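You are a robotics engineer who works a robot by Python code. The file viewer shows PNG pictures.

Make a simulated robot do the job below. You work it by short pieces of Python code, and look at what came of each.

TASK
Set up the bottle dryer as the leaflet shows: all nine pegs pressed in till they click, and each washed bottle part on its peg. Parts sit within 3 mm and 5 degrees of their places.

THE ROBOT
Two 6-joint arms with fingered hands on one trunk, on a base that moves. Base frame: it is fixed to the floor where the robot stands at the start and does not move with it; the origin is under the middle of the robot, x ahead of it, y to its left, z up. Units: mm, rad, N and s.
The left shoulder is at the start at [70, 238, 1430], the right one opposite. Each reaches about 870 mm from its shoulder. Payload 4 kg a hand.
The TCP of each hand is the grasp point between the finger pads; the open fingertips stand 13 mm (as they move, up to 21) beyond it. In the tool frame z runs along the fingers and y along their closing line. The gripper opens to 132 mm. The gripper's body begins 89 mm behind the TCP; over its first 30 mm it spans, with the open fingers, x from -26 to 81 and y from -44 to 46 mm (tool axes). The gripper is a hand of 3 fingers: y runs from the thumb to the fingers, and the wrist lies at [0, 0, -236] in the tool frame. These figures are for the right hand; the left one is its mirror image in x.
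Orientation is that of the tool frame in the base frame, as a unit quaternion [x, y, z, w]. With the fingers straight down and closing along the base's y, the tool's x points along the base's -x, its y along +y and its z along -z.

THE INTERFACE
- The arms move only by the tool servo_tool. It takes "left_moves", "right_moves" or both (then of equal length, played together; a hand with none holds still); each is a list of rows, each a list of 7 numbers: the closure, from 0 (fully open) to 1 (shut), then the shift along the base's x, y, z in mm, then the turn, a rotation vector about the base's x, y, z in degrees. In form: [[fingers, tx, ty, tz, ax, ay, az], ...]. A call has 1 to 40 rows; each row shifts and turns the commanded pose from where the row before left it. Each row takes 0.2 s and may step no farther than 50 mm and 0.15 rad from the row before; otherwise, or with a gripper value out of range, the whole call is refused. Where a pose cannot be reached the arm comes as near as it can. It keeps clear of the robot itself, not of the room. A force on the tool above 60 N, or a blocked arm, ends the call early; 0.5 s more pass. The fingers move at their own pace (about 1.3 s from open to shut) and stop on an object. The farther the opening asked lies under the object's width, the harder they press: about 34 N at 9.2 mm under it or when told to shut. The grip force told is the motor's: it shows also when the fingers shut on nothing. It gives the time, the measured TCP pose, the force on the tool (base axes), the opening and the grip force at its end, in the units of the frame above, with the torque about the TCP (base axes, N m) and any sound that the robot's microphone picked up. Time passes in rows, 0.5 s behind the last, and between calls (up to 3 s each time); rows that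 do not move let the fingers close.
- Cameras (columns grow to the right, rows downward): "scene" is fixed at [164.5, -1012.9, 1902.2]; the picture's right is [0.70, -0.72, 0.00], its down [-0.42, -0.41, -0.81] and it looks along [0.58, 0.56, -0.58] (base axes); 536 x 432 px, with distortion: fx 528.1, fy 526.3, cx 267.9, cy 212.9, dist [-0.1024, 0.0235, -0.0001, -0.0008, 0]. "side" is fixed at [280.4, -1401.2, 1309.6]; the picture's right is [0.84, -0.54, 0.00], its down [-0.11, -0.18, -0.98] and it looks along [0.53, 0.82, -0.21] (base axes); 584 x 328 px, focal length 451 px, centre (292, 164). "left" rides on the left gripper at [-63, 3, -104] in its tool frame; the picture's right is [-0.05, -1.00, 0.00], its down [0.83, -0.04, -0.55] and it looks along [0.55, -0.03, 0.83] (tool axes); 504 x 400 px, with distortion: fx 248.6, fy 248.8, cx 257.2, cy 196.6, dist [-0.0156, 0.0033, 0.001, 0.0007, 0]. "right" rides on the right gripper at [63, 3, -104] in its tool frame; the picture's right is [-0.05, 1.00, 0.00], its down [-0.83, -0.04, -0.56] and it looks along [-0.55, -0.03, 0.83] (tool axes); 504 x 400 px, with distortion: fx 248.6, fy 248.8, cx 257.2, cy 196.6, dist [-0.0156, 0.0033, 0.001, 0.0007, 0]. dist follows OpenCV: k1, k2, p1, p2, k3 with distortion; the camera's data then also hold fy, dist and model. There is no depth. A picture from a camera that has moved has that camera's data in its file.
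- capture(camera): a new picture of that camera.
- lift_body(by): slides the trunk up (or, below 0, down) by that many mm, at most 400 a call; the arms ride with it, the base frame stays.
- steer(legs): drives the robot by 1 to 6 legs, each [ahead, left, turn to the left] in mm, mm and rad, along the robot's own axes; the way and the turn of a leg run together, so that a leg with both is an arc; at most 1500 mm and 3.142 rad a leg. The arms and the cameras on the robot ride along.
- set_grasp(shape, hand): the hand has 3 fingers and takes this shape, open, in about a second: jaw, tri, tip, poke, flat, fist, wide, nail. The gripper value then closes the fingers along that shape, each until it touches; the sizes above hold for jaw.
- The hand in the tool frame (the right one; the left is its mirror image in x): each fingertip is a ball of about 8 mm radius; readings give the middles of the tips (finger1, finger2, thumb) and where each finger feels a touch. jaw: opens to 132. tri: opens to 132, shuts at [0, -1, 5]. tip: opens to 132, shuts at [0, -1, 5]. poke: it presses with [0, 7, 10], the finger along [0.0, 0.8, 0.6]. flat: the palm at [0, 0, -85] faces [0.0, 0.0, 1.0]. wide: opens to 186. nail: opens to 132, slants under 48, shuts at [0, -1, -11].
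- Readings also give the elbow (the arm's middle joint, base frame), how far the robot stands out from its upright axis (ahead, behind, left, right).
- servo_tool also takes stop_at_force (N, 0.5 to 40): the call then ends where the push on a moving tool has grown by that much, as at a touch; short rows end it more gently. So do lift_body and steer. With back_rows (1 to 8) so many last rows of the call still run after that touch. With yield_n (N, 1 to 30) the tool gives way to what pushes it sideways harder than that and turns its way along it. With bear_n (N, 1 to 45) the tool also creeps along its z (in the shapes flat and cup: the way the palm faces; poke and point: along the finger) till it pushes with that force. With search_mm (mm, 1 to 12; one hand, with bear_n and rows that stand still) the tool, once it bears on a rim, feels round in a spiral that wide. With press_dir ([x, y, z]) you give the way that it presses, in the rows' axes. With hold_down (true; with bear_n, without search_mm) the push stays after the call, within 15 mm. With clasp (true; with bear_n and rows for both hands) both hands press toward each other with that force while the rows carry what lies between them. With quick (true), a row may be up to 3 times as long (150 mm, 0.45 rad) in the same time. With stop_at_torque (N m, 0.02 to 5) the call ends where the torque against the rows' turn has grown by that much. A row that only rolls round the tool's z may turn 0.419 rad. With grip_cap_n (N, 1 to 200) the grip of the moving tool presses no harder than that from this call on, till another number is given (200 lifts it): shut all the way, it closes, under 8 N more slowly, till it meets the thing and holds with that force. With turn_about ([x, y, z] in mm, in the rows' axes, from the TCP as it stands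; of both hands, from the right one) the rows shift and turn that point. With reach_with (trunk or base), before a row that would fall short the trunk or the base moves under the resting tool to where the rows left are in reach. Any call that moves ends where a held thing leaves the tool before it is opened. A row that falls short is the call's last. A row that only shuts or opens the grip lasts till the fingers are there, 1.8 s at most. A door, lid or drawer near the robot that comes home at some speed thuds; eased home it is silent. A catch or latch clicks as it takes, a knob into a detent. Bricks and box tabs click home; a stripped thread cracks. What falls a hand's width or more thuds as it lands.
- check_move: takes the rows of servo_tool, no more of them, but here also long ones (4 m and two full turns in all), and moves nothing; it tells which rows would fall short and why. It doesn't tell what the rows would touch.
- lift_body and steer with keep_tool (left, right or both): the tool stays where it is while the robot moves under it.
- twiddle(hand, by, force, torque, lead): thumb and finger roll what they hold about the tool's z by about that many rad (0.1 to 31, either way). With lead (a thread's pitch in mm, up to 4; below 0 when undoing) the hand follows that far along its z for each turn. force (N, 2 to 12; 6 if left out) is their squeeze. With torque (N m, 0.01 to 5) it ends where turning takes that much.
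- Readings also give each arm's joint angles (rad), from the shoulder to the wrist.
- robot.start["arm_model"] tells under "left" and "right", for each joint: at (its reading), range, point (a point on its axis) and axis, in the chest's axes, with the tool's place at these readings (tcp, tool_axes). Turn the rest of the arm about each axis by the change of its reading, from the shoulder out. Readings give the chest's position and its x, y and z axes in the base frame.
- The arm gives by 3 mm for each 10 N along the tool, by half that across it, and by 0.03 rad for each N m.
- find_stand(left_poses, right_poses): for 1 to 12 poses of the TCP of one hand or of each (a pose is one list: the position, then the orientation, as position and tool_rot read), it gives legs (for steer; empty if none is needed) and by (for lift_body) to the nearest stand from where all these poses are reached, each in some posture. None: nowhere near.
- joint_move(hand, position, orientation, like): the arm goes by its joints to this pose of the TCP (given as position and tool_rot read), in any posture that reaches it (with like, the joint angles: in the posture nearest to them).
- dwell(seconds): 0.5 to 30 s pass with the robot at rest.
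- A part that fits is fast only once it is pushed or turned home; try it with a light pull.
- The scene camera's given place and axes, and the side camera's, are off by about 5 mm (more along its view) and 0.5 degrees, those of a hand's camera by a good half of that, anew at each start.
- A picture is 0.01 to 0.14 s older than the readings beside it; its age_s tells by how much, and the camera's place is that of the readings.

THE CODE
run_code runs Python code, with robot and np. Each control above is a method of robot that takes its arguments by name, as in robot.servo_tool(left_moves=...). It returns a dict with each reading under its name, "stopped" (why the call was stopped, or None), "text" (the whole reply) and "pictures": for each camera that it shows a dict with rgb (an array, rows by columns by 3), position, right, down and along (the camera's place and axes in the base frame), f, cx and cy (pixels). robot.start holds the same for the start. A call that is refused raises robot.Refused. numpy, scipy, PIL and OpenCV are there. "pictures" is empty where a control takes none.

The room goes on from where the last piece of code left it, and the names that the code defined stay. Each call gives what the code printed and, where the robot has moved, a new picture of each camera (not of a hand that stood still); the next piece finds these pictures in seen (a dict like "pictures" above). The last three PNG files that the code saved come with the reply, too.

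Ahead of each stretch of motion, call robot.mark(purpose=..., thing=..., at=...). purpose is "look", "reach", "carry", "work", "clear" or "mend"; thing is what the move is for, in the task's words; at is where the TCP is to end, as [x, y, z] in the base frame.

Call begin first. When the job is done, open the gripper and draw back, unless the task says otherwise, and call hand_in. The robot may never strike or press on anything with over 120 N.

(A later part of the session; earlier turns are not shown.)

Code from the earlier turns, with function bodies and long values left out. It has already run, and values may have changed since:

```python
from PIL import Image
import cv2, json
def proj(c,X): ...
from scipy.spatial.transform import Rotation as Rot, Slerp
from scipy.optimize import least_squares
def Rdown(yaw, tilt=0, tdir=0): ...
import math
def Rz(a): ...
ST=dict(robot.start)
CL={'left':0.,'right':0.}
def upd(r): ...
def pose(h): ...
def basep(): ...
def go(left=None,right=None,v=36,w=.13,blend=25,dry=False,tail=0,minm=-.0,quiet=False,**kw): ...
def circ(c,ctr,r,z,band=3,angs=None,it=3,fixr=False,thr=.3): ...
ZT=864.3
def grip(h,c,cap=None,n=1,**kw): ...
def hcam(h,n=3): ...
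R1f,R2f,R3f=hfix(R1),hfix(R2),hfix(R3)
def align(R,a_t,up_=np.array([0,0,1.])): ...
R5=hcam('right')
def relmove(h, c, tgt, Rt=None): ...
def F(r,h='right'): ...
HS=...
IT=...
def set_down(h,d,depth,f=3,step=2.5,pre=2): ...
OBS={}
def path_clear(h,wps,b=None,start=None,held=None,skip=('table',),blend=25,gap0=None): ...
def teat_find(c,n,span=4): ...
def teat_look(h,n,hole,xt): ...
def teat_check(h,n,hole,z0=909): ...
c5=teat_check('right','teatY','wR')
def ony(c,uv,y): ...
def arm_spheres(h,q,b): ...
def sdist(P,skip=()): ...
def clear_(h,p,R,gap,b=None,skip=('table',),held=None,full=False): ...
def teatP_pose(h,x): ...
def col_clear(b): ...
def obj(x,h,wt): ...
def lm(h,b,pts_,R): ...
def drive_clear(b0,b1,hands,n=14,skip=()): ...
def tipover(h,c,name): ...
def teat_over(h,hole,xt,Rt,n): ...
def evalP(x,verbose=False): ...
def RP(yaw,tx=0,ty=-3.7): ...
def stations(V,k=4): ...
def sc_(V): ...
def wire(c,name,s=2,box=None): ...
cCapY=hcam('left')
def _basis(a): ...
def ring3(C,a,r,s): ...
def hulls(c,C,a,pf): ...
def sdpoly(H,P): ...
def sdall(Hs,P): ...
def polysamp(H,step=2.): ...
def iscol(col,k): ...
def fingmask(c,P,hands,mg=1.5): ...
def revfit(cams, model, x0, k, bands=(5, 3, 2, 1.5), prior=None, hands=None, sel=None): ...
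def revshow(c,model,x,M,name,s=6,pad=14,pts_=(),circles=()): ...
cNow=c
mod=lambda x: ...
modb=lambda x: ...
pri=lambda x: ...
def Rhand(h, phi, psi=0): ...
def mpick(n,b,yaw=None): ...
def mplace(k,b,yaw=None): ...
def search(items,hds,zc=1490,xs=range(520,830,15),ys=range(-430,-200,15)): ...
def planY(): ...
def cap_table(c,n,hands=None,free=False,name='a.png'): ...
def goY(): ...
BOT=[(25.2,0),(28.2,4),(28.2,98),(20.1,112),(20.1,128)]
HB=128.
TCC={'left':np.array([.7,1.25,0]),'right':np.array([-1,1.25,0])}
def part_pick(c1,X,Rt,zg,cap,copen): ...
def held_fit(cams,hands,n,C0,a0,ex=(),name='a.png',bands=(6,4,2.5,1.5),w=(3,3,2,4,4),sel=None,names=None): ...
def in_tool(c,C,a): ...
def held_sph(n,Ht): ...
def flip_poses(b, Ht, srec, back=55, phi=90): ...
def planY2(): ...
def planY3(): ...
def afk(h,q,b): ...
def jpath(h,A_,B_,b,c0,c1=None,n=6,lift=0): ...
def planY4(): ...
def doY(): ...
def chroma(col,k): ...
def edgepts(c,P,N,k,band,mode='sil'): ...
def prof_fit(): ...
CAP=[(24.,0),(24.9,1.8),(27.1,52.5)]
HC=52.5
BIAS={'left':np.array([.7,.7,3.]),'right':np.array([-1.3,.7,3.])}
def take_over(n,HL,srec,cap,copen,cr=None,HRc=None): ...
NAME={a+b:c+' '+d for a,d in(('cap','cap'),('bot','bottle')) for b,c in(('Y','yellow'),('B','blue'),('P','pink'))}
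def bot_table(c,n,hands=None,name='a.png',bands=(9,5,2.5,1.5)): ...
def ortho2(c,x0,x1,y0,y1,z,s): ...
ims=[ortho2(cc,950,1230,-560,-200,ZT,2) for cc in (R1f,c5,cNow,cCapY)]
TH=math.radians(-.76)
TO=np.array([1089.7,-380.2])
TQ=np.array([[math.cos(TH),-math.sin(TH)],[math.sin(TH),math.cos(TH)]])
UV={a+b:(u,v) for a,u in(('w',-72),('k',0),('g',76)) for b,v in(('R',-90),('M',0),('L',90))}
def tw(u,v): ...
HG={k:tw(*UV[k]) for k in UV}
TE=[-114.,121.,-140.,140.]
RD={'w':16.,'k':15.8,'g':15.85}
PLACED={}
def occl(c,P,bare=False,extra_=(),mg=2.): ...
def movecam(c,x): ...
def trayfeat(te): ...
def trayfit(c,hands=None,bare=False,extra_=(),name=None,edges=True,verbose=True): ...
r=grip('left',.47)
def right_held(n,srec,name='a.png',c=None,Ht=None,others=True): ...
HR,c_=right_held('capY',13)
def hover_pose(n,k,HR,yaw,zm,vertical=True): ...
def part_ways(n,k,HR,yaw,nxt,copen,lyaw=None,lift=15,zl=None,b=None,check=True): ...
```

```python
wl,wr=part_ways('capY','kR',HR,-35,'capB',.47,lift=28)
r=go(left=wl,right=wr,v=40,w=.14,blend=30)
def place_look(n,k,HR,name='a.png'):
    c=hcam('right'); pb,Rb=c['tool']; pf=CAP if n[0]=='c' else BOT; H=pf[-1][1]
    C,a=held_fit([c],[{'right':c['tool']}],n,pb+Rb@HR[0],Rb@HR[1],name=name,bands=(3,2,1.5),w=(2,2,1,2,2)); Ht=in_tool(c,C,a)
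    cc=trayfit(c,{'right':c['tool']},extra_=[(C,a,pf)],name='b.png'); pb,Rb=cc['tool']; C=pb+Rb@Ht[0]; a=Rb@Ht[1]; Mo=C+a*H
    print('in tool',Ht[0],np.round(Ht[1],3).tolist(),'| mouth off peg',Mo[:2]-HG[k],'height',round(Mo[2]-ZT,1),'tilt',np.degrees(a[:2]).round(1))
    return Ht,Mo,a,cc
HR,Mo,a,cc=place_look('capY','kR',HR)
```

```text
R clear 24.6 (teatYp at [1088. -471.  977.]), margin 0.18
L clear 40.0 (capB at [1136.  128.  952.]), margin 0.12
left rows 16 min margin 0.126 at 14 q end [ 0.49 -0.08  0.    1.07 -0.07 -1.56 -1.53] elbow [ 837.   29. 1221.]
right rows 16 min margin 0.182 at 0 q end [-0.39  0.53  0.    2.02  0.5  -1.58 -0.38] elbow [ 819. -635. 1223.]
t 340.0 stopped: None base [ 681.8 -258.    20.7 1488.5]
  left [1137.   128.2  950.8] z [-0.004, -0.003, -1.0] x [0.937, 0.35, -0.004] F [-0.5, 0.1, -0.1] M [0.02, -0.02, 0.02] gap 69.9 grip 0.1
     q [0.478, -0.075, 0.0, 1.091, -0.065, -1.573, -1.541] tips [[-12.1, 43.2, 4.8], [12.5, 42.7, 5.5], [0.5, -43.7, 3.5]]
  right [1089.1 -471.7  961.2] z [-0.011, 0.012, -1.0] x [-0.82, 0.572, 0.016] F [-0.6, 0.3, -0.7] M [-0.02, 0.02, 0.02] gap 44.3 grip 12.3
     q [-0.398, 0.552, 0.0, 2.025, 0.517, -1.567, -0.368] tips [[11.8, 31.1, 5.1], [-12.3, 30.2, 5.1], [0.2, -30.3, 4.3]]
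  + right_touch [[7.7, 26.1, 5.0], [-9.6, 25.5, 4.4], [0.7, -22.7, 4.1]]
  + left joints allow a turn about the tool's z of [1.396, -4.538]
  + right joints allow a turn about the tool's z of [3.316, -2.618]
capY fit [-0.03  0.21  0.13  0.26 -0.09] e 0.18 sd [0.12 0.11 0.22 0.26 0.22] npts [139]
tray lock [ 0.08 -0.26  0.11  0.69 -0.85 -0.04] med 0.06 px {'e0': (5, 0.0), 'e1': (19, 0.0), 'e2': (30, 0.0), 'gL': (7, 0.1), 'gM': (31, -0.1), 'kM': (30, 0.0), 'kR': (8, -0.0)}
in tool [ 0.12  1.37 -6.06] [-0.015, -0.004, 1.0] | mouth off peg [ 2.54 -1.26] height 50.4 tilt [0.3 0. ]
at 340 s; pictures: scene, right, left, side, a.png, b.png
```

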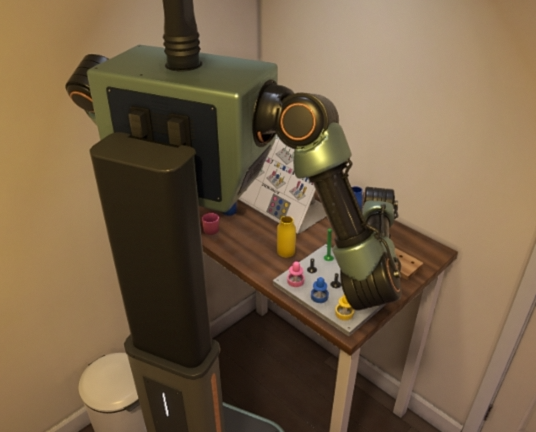

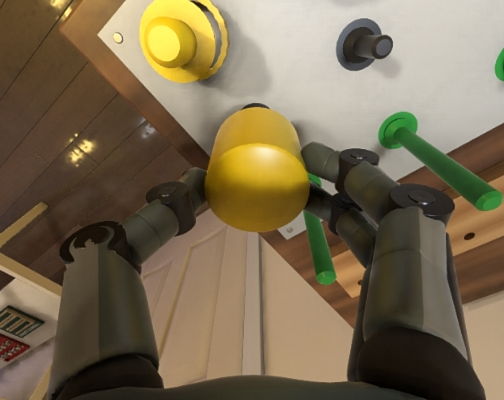

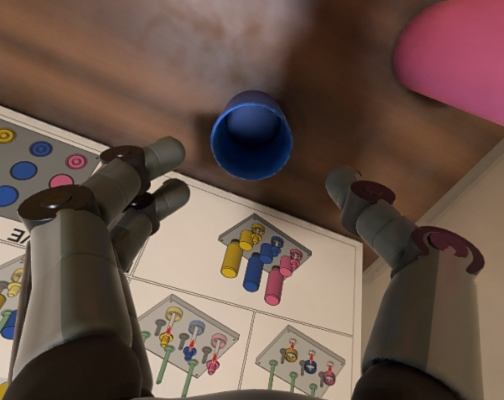

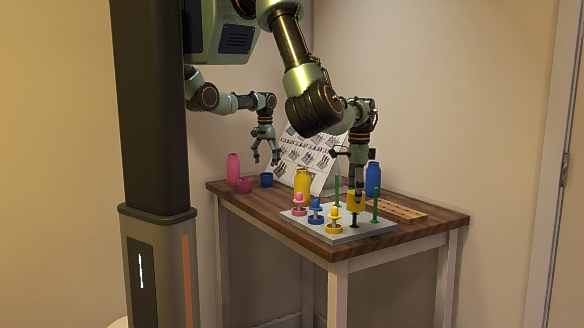

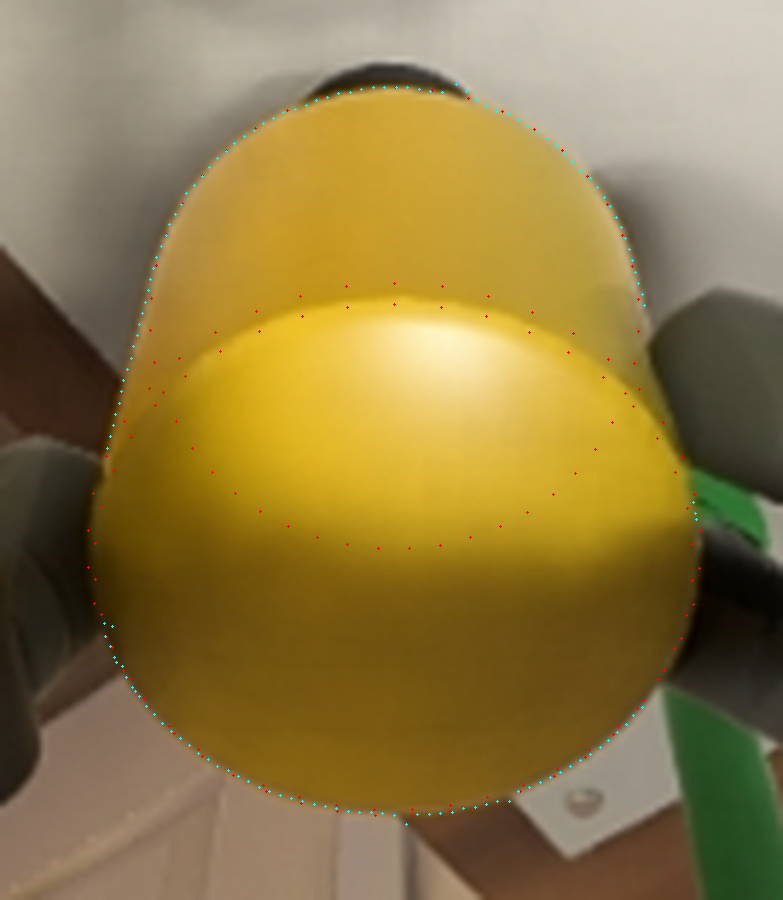

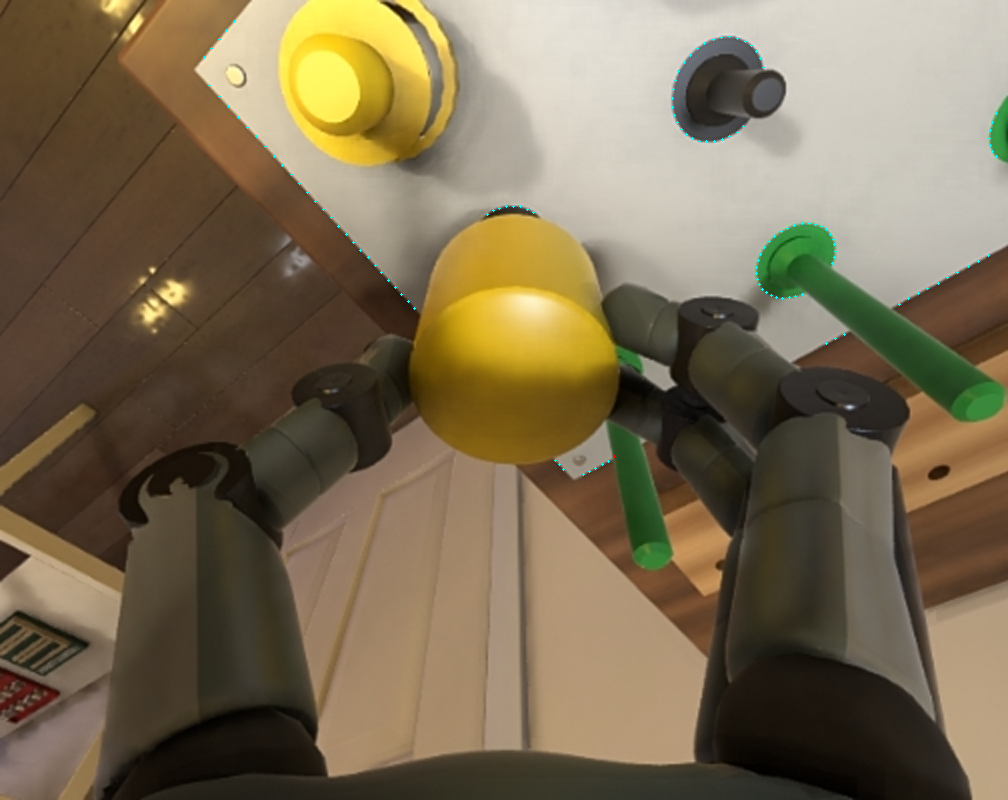

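```python
def lower(k,Mo,a=None,leave=5,f=3,left=None):
    d=np.r_[HG[k]-Mo[:2],-(Mo[2]-ZT-leave)]; n=int(np.ceil(-d[2]/5)); rows=[[1,0,0,float(d[2]/n),0,0,0] for i in range(n)]
    for i in range(2): rows[i][1]=float(d[0]/2); rows[i][2]=float(d[1]/2)
    r=upd(robot.servo_tool(right_moves=rows,stop_at_force=f)); print(pose('right')[0],r['stopped'],r['right_ft_force'],r.get('heard')); return r
r=lower('kR',Mo)
HR,Mo,a,cc=place_look('capY','kR',HR)
```

```text
[1086.1 -469.8  917. ] None [-0.3, 0.3, 0.1] None
capY fit [ 0.1  -0.03  0.11 -0.19 -0.03] e 0.15 sd [0.06 0.07 0.13 0.12 0.18] npts [139]
tray lock [ 0.07 -0.21  0.17  0.72 -0.73 -0.73] med 0.07 px {'e0': (5, -0.0), 'e1': (8, 0.0), 'e2': (37, -0.0), 'gM': (27, -0.1), 'gR': (8, 0.1), 'kM': (30, 0.0)}
in tool [-0.    1.23 -5.94] [-0.014, -0.001, 1.0] | mouth off peg [0.24 0.59] height 5.7 tilt [0.3 0.2]
at 343 s; pictures: scene, right, side, a.png, b.png
```

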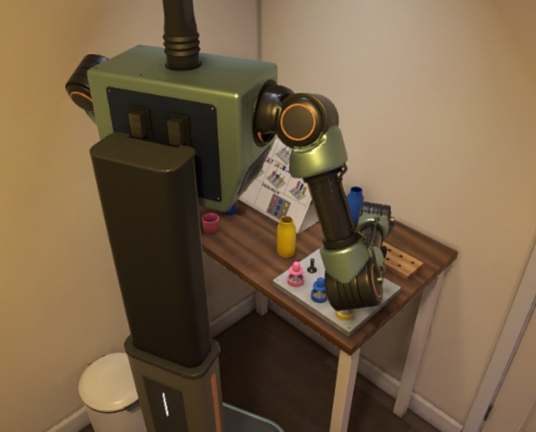

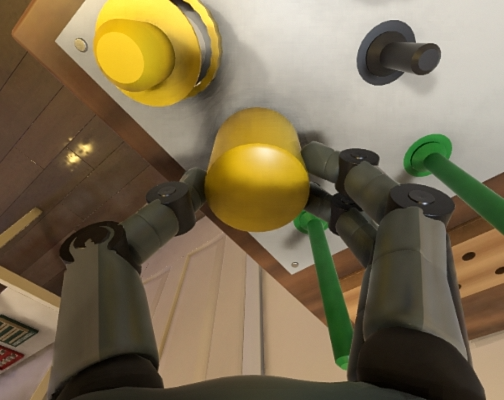

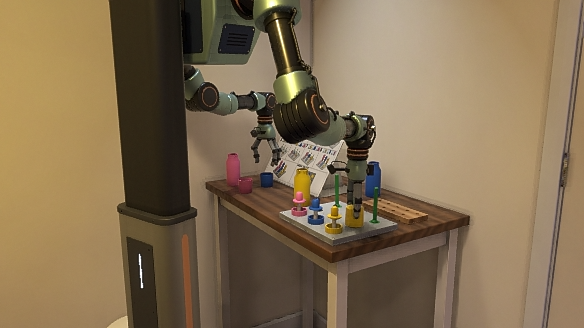

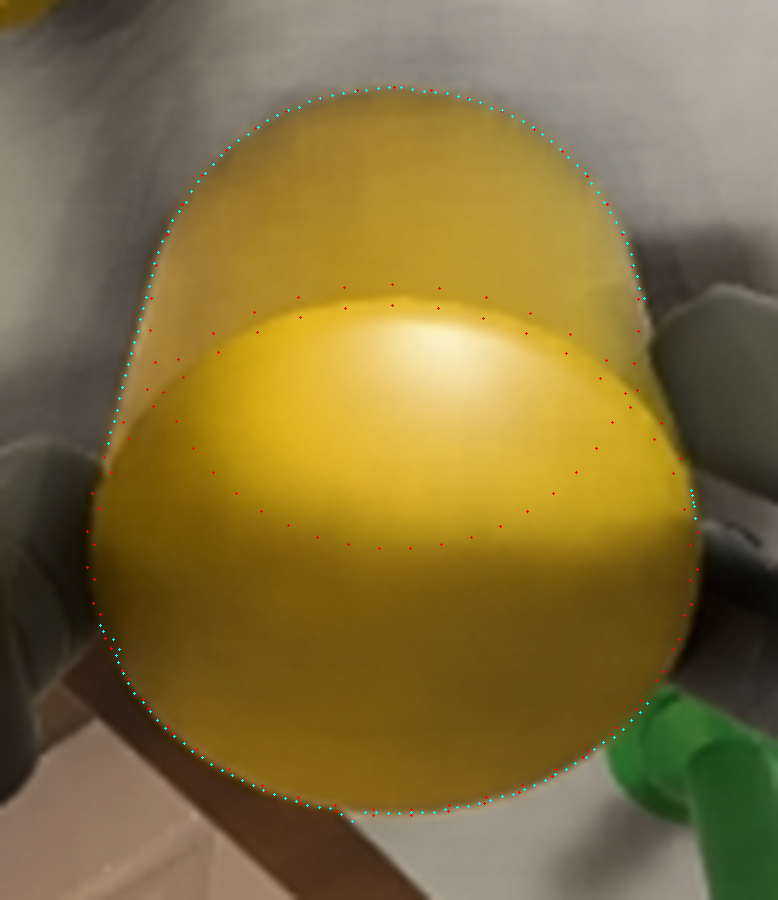

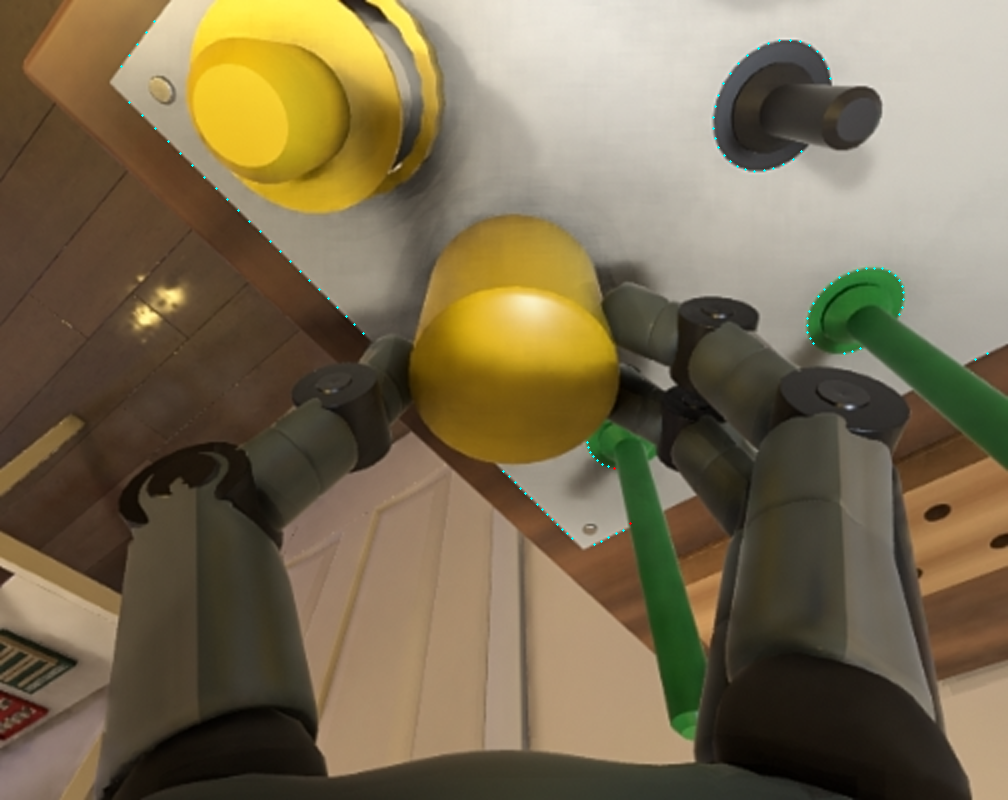

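```python
r=set_down('right',HG['kR']-Mo[:2],14,f=2,step=1.5,pre=1.5)
HR,Mo,a,cc=place_look('capY','kR',HR)
```

```text
down 6.0 [1086.5 -469.1  911. ] F [0.0, -0.1, 0.4] [[9.0, 26.1, 5.2], [-9.1, 25.1, 4.0], [0.6, -22.8, 3.6]] stopped in row 7 (right hand): None
capY fit [ 0.06 -0.1  -0.2   0.59 -0.56] e 0.13 sd [0.07 0.07 0.14 0.14 0.17] npts [138]
tray lock [ 0.11 -0.25  0.13  0.3  -0.88 -0.65] med 0.06 px {'e0': (5, -0.0), 'e1': (8, -0.0), 'e2': (36, 0.0), 'gM': (24, -0.0), 'gR': (12, -0.0), 'kM': (30, 0.0)}
in tool [ 0.25  1.31 -6.14] [-0.028, -0.003, 1.0] | mouth off peg [ 0.76 -0.2 ] height -0.8 tilt [ 0.9 -0.5]
at 344 s; pictures: scene, right, side, a.png, b.png
```

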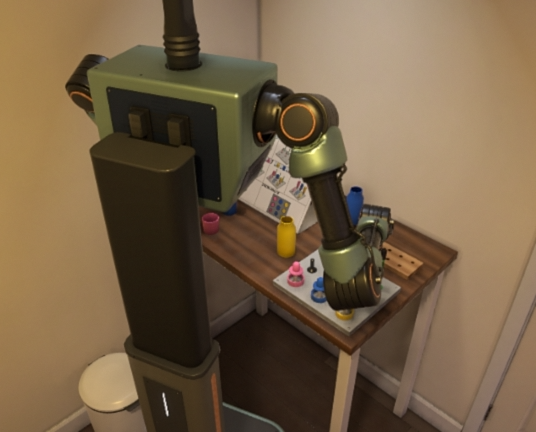

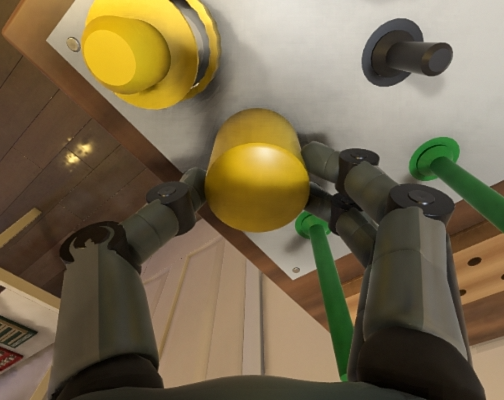

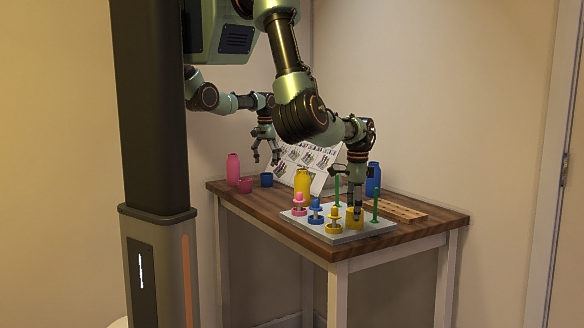

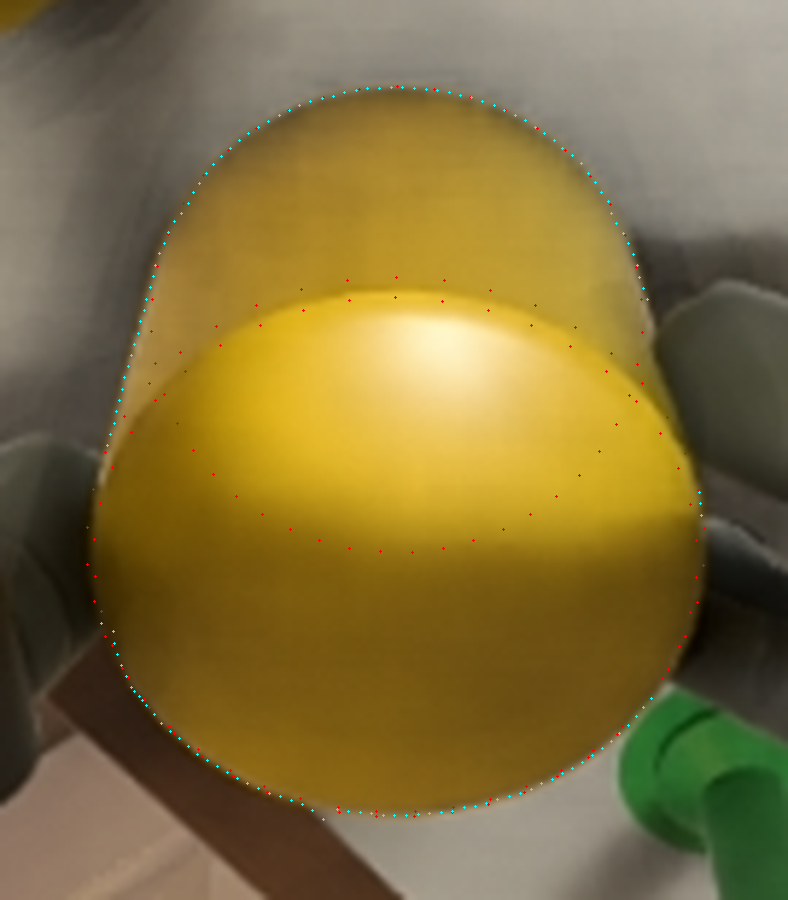

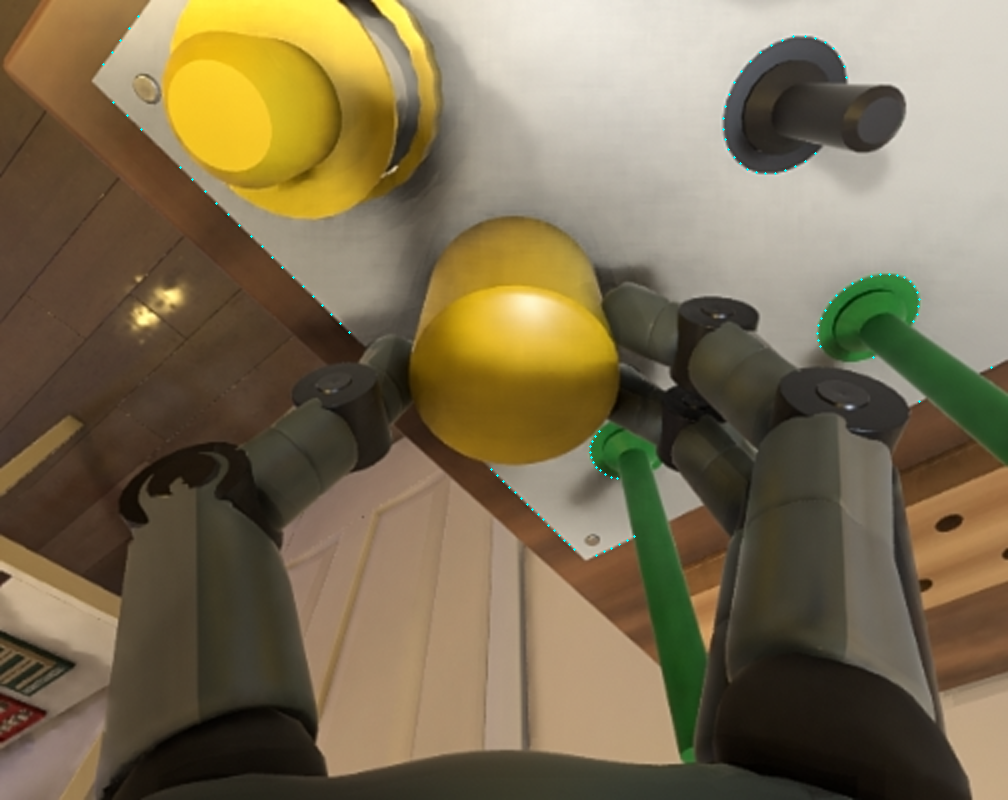

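```python
def placed_check(n,k,h='right',name='a.png',free=False,c=None):
    c=c or hcam(h); PLACED[k]=n; pf=CAP if n[0]=='c' else BOT; H=pf[-1][1]
    cc=trayfit(c,{h:c['tool']},name='b.png')
    mod=lambda x:((x[0],x[1],ZT+H+x[2]),(0,0,-1),pf,[])
    x,e,M,sd=revfit([cc],mod,[*HG[k],0],n[-1],prior=lambda x:[x[2]/1.],hands=[{h:cc['tool']}],bands=(4,2.5,1.5)); revshow(cc,mod,x,M,name,7)
    print(n,'on',k,'off',(x[:2]-HG[k]).round(2),'dz',round(x[2],2),'e',round(e,2),sd); OBS[n+'p']=(*HG[k],pf[2][0]+.3,ZT+H+3); return x,cc
robot.mark(purpose='clear',thing='yellow cap',at=[*HG['kR'],990])
r=grip('right',.47); print(r['right_finger_gap'],r.get('right_touch'),r.get('heard'))
x,cc=placed_check('capY','kR')
c1=hcam('left'); xB,e=cap_table(c1,'capB',[{'left':c1['tool']}],name='c.png')
```

```text
68.2 None None
tray lock [ 0.12 -0.22  0.13  0.34 -0.89 -0.6 ] med 0.06 px {'e0': (5, -0.0), 'e1': (10, 0.0), 'e2': (37, -0.0), 'gM': (20, -0.0), 'gR': (16, -0.0), 'kM': (30, 0.0)}
capY on kR off [ 0.36 -0.25] dz -1.09 e 0.3 [0.05 0.04 0.09]
capB [1137.62  125.72    0.36] 0.28 [0.05 0.03 0.14]
at 346 s; pictures: scene, right, side, b.png, a.png, c.png
```

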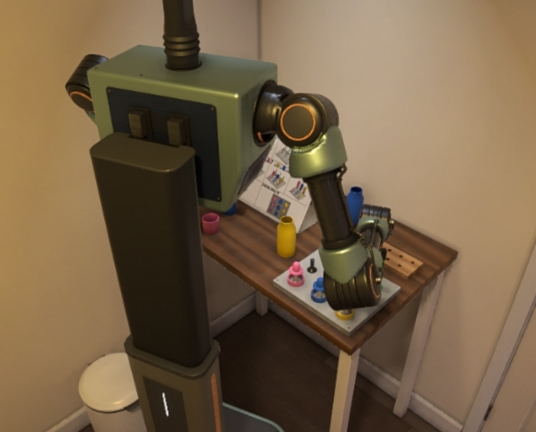

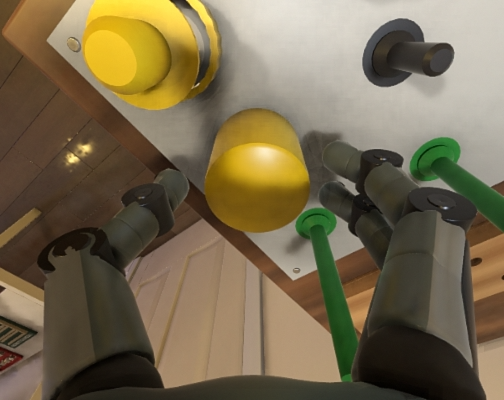

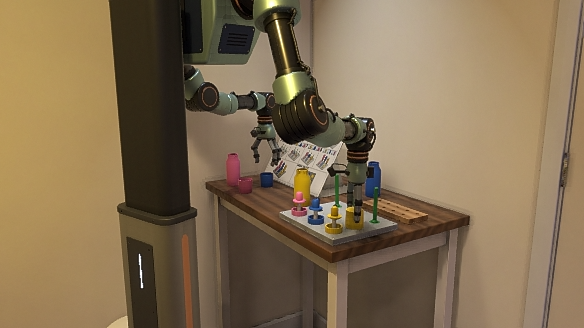

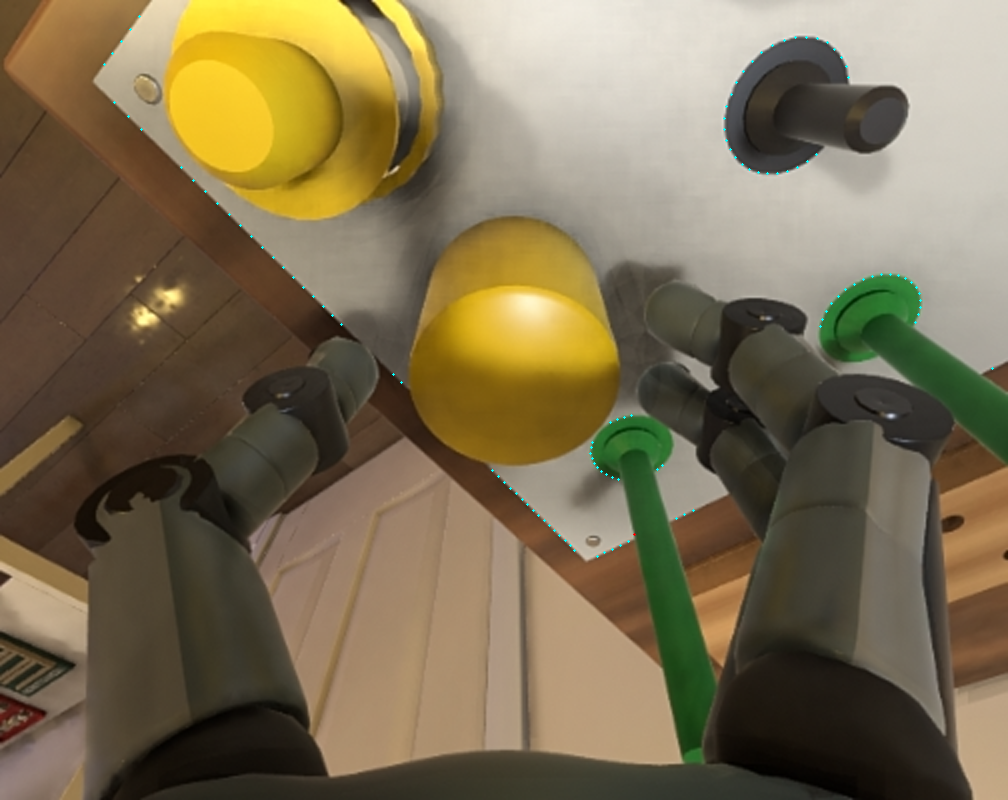

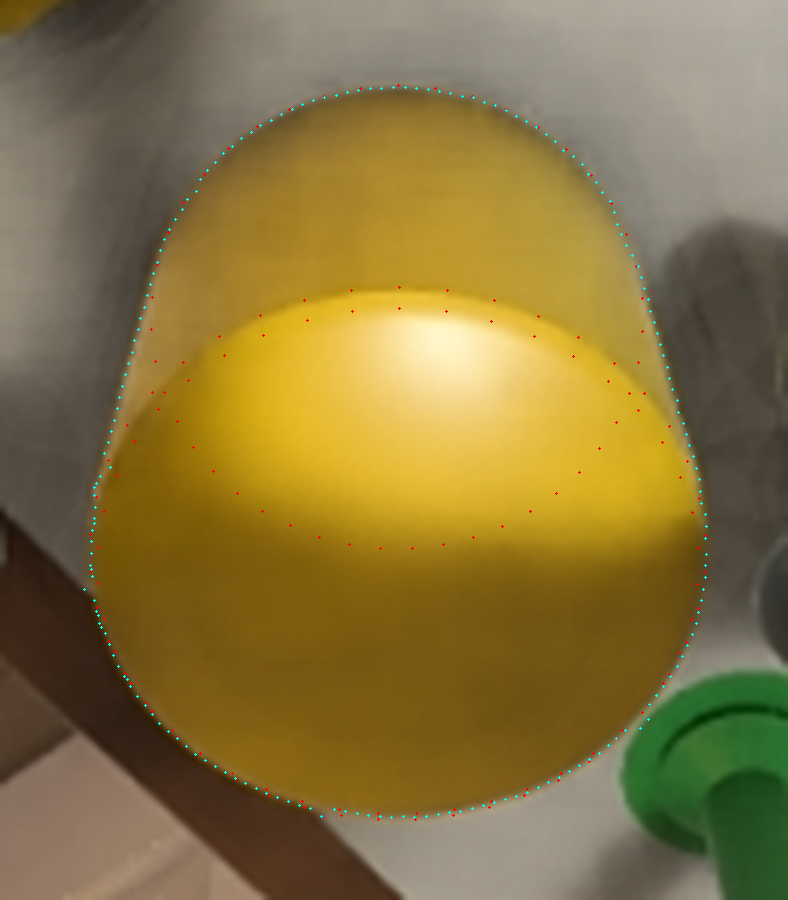

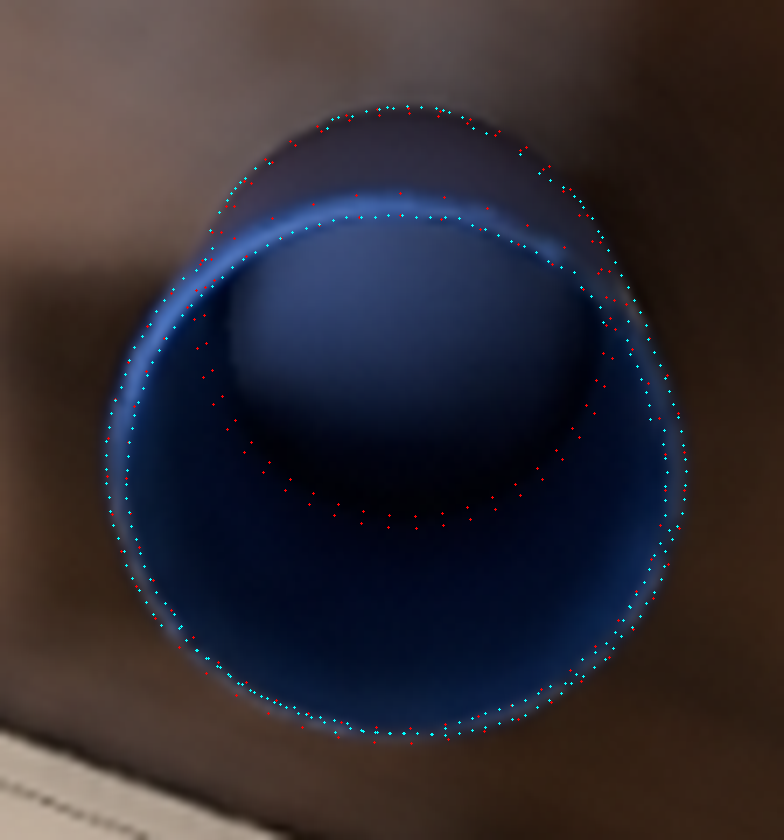

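```python
def part_pick(n,c1,X,Rt,zg,cap,copen,right=None):
    h='left'; t=np.array([*X[:2],zg])-Rt@TCC[h]; t,Rr=relmove(h,c1,t,Rt); p=pose(h)[0]
    w=[((*t[:2],p[2]-(p[2]-t[2])*.3),Rr,copen),(t,Rr,copen)]
    s=path_clear('left',w,skip=(n,'table'),blend=6); print('L',s); assert float(s.split()[1])>8 and float(s.split()[-1])>.0
    robot.mark(purpose='reach',thing=NAME[n],at=t.tolist())
    r=go(left=w,right=right,v=20,blend=6,quiet=True); print(pose(h)[0],'F',r[h+'_ft_force'],r.get(h+'_touch'),r['stopped'])
    if r['stopped'] or r.get(h+'_touch'): return r,None
    r=upd(robot.servo_tool(left_moves=[[1,0,0,0,0,0,0]]*3,grip_cap_n=cap)); CL[h]=1; OBS.pop(n,None)
    print('gap',r[h+'_finger_gap'],'grip',r[h+'_finger_force'],'tips',r[h+'_fingertips'],'touch',r.get(h+'_touch'),'F',F(r,h),r.get('heard'),r['stopped'])
    c3=hcam('left'); C,a=held_fit([c3],[{'left':c3['tool']}],n,(X[0],X[1],847),(0,0,1),ex=[(25.3,HC,'up')] if n[0]=='c' else [(18.05,HB,'up')],w=(2,2,1.5,1,1)); Ht=in_tool(c3,C,a); print('in tool',Ht[0],np.round(Ht[1],3).tolist())
    return r,Ht
pr,Rr=pose('right')
r,HL=part_pick('capB',c1,xB,Rdown(200),894,12,.47,right=[(pr+[0,0,62],Rr,.47)])
```

```text
L clear 50.5 (leaf at [1136.  125.  894.]), margin 0.14
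[1135.4  125.4  895.8] F [0.3, -0.2, -0.4] None None
gap 45.5 grip 11.9 tips [[-12.3, 30.2, 4.7], [12.3, 32.3, 5.1], [0.3, -31.1, 4.3]] touch [[-9.1, 24.9, 5.8], [9.7, 26.7, 4.5], [0.7, -25.2, 4.3]] F [-0.15  0.1  -0.03] None None
capB fit [ 0.02  0.11  1.29 -0.06 -0.42] e 0.34 sd [0.04 0.04 0.08 0.09 0.06] npts [144, 120]
in tool [ 1.44  0.97 46.58] [0.01, 0.001, -1.0]
at 349 s; pictures: scene, right, left, side, a.png
```

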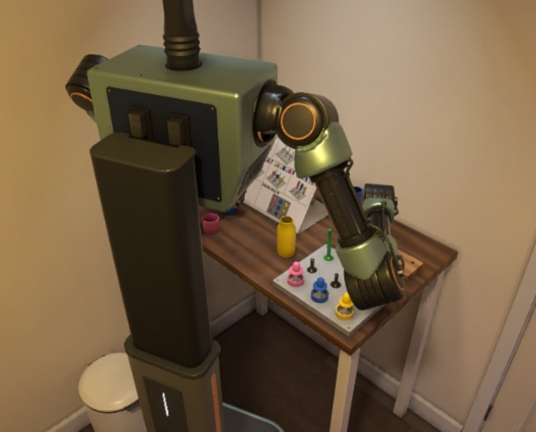

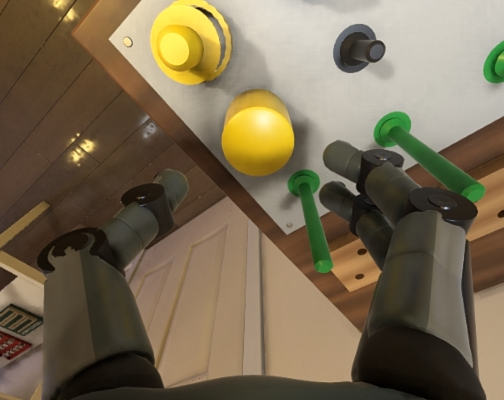

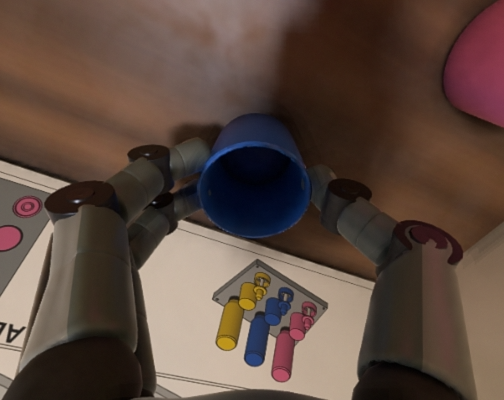

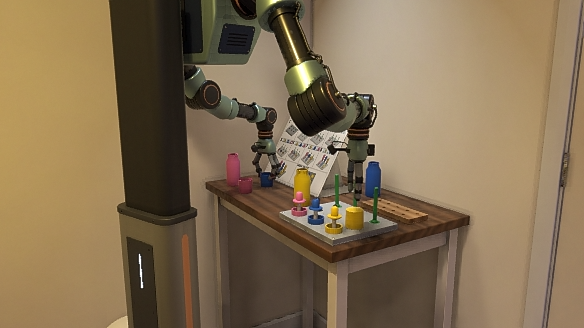

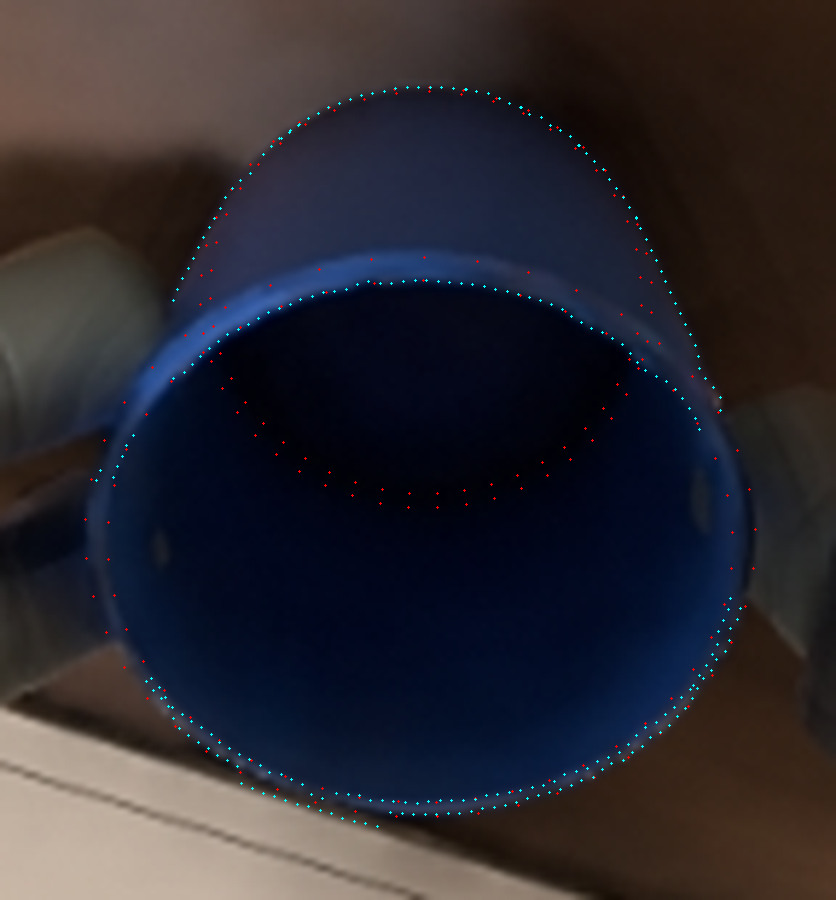

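```python
def to_flip(n,HL,srec,copen,up_=55,rup=20,lift=(20,28),minc=15,dry=False):
    b=basep(); pl,Rl=pose('left'); pr,Rr=pose('right'); Hs=(np.array([0,.55,HL[0][2]-3]),np.array([0,0,-1.])); L,G,Rd=flip_poses(b,Hs,srec,back=(38 if n[0]=='c' else 66))
    s1=(pl+[0,0,up_],Rl); wl=[(*s1,1)]+jpath('left',s1,L,b,1,lift=lift[0])
    s2=(pr+[0,0,rup],Rr); wr=([(*s2,CL['right'])] if rup else [])+jpath('right',s2,Rd,b,CL['right'],copen,lift=lift[1])
    a=path_clear('left',wl,held=held_sph(n,HL),gap0=ST['left_finger_gap'],blend=30); c=path_clear('right',wr,skip=(),blend=30); print('L',a,'\nR',c)
    if dry: return
    assert min(float(a.split()[1]),float(c.split()[1]))>minc and min(float(a.split()[-1]),float(c.split()[-1]))>0.02
    robot.mark(purpose='carry',thing=NAME[n],at=L[0].tolist())
    r=go(left=wl,right=wr,v=40,w=.14,blend=30,quiet=True); print(r['stopped'],r['left_finger_gap'],r.get('left_touch'),r.get('heard')); return r
def flip_look(n,HL):
    cl=hcam('left'); cr=hcam('right'); hd={'left':cl['tool'],'right':cr['tool']}; pb,Rb=cl['tool']
    C,a=held_fit([cl],[hd],n,pb+Rb@HL[0],Rb@HL[1],bands=(3,2,1.5),w=(2,2,1,1,1)); H2=in_tool(cl,C,a); print('left tool',H2[0],np.round(H2[1],3).tolist())
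    pr,Rr=cr['tool']; C0=C-Rb@BIAS['left']+Rr@BIAS['right']
    C2,a2=held_fit([cr],[hd],n,C0,a,name='b.png',w=(3,3,1.5,2,2)); H3=in_tool(cr,C2,a2); print('right tool: by left',in_tool(cr,C0,a)[0],'by right',H3[0],np.round(H3[1],3).tolist())
    return H2,H3,cl,cr
r=to_flip('capB',HL,13,.47)
H2,H3,cl,cr=flip_look('capB',HL)
```

```text
L clear 48.2 (leaf at [1135.  125.  896.]), margin 0.12 
R clear 37.1 (gR at [1087. -471.  973.]), margin 0.30
None 45.0 [[-9.0, 25.0, 4.9], [10.3, 26.6, 5.2], [-0.7, -25.1, 3.5]] None
capB fit [ 0.2  -0.15 -1.39 -0.19  0.04] e 0.09 sd [0.04 0.11 0.13 0.16 0.25] npts [109]
left tool [ 1.59  0.68 47.97] [0.009, 0.005, -1.0]
capB fit [ 0.38  1.08  0.69 -0.58  0.45] e 0.11 sd [0.09 0.03 0.17 0.24 0.09] npts [127]
right tool: by left [-1.69  5.99 34.34] by right [-2.34  5.12 35.04] [0.016, 0.003, 1.0]
at 353 s; pictures: scene, right, left, side, a.png, b.png
```

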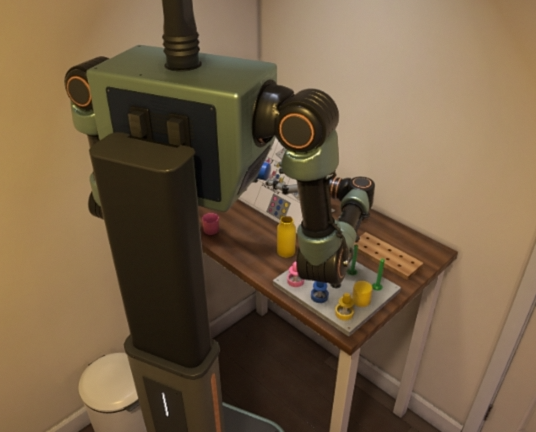

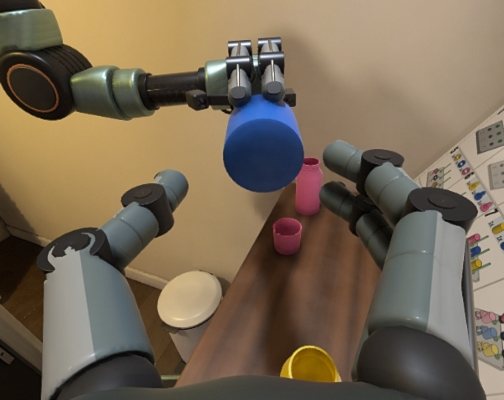

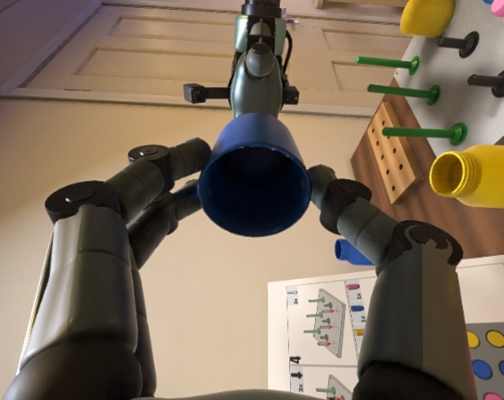

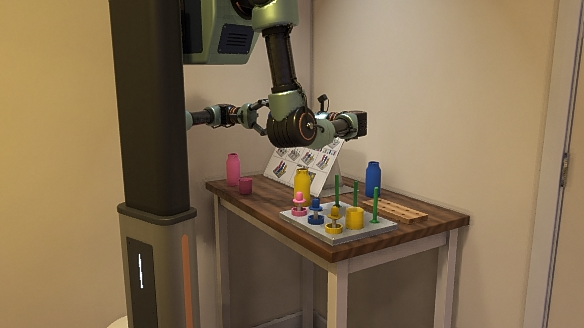

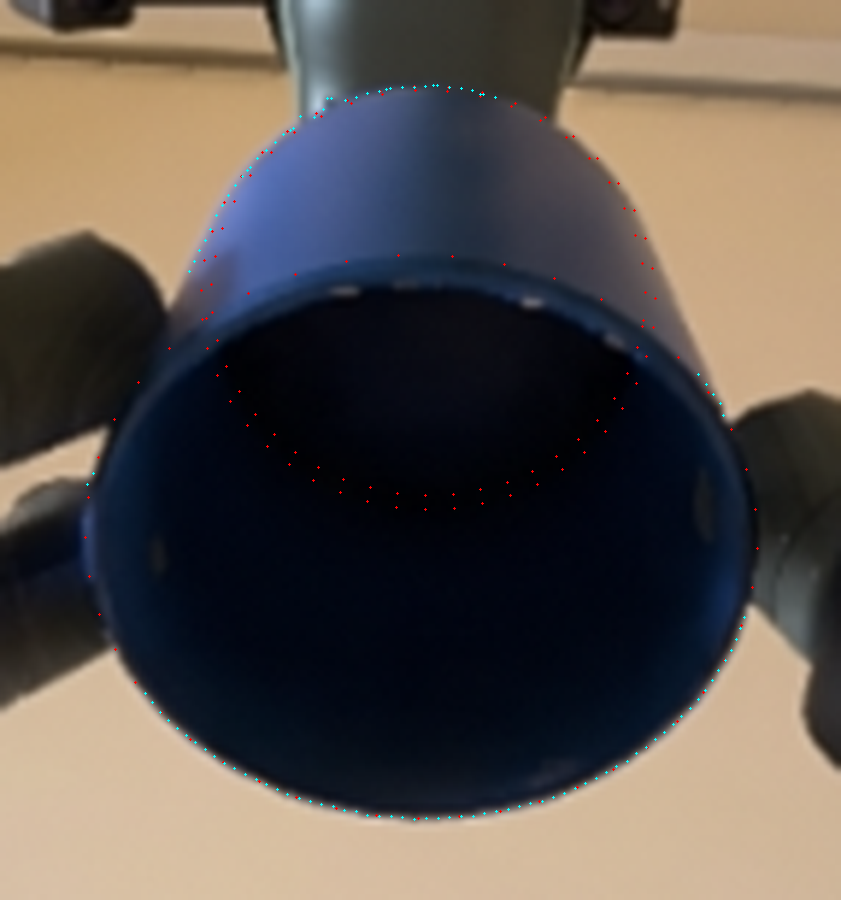

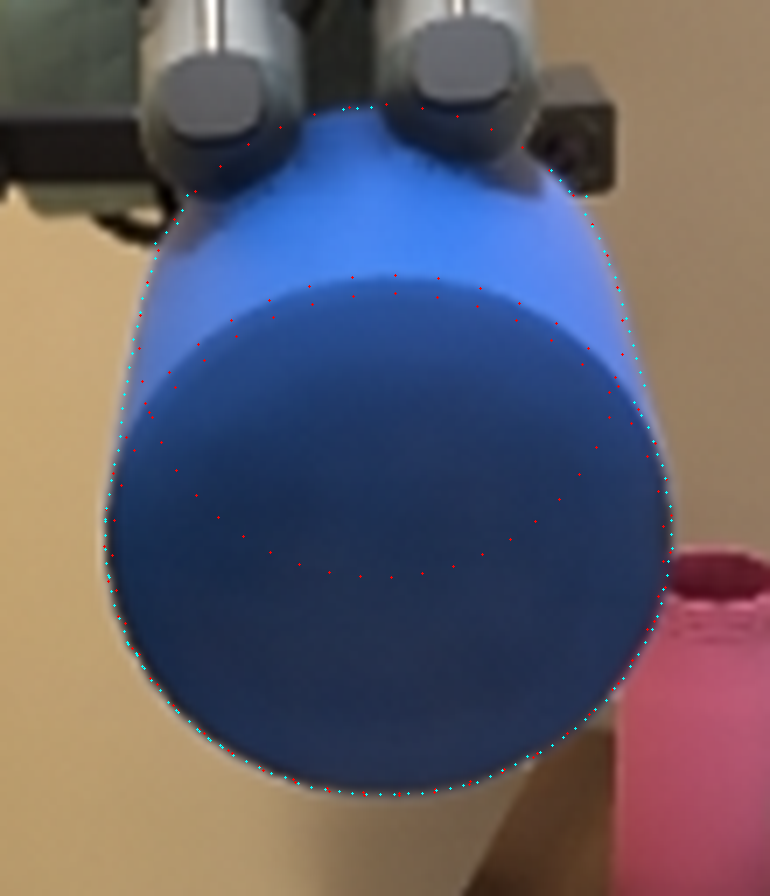

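```python
def hand_over(n,k,H2,H3,srec,cap,copen):
    r=take_over(n,H2,srec,cap,copen,HRc=H3)
    t=r.get('right_touch')
    if r['stopped'] or t is None or len(t)<3 or any(q is None for q in t) or r['right_finger_force']<cap*.7: print('NOT released'); return None
    robot.mark(purpose='carry',thing=NAME[n],at=[*HG[k],962 if n[0]=='c' else 1060])
    r=grip('left',copen); print(r['stopped'],r['left_finger_gap'],r.get('left_touch'),r['right_finger_gap'],r.get('right_touch'),r.get('heard'))
    return right_held(n,srec)[0]
HR=hand_over('capB','kM',H2,H3,13,12,.47)
x,e=cap_table(cr,'capP',[{'right':cr['tool']}],name='b.png')
if HR is not None: wl,wr=part_ways('capB','kM',HR,-35,'capP',.47,lift=28)
```

```text
left says [-0.47  4.86 31.26] right cam says [-1.04  4.42 32.04]
[1060.2 -122.  1148.2] [1060.33 -123.98 1147.54] None None [-0.7, -0.1, -0.4] [0.5, -0.2, 0.7]
left gap 45.0 grip 12.0 touch [[-8.8, 24.1, 5.4], [10.1, 26.3, 5.2], [-0.2, -25.3, 3.5]] F [ 0.32  0.23 -0.34] M [0.01, -0.01, -0.02]
right gap 44.6 grip 12.2 touch [[9.1, 24.6, 4.9], [-9.8, 24.2, 5.2], [-0.3, -23.6, 3.7]] F [ 0.09  0.04 -0.02] M [0.02, 0.0, 0.03]
None None
None 69.8 None 44.6 [[9.7, 24.6, 4.5], [-9.4, 23.6, 5.6], [0.5, -23.1, 4.2]] None
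capB fit [ 0.08  0.69 -1.58  1.12  1.06] e 0.16 sd [0.09 0.03 0.12 0.21 0.09] npts [119]
closed end [-0.86  1.05 -7.07] axis [-0.02, -0.019, 1.0] mouth [-1.89  0.08 45.41]
capP [1020.22   93.32   -0.03] 0.22 [0.18 0.37 0.29]
R clear 24.5 (teatBp at [1088. -380.  976.]), margin 0.14
L clear 40.0 (capP at [1021.   90.  952.]), margin 0.04
at 357 s; pictures: scene, right, left, side, a.png, b.png
```

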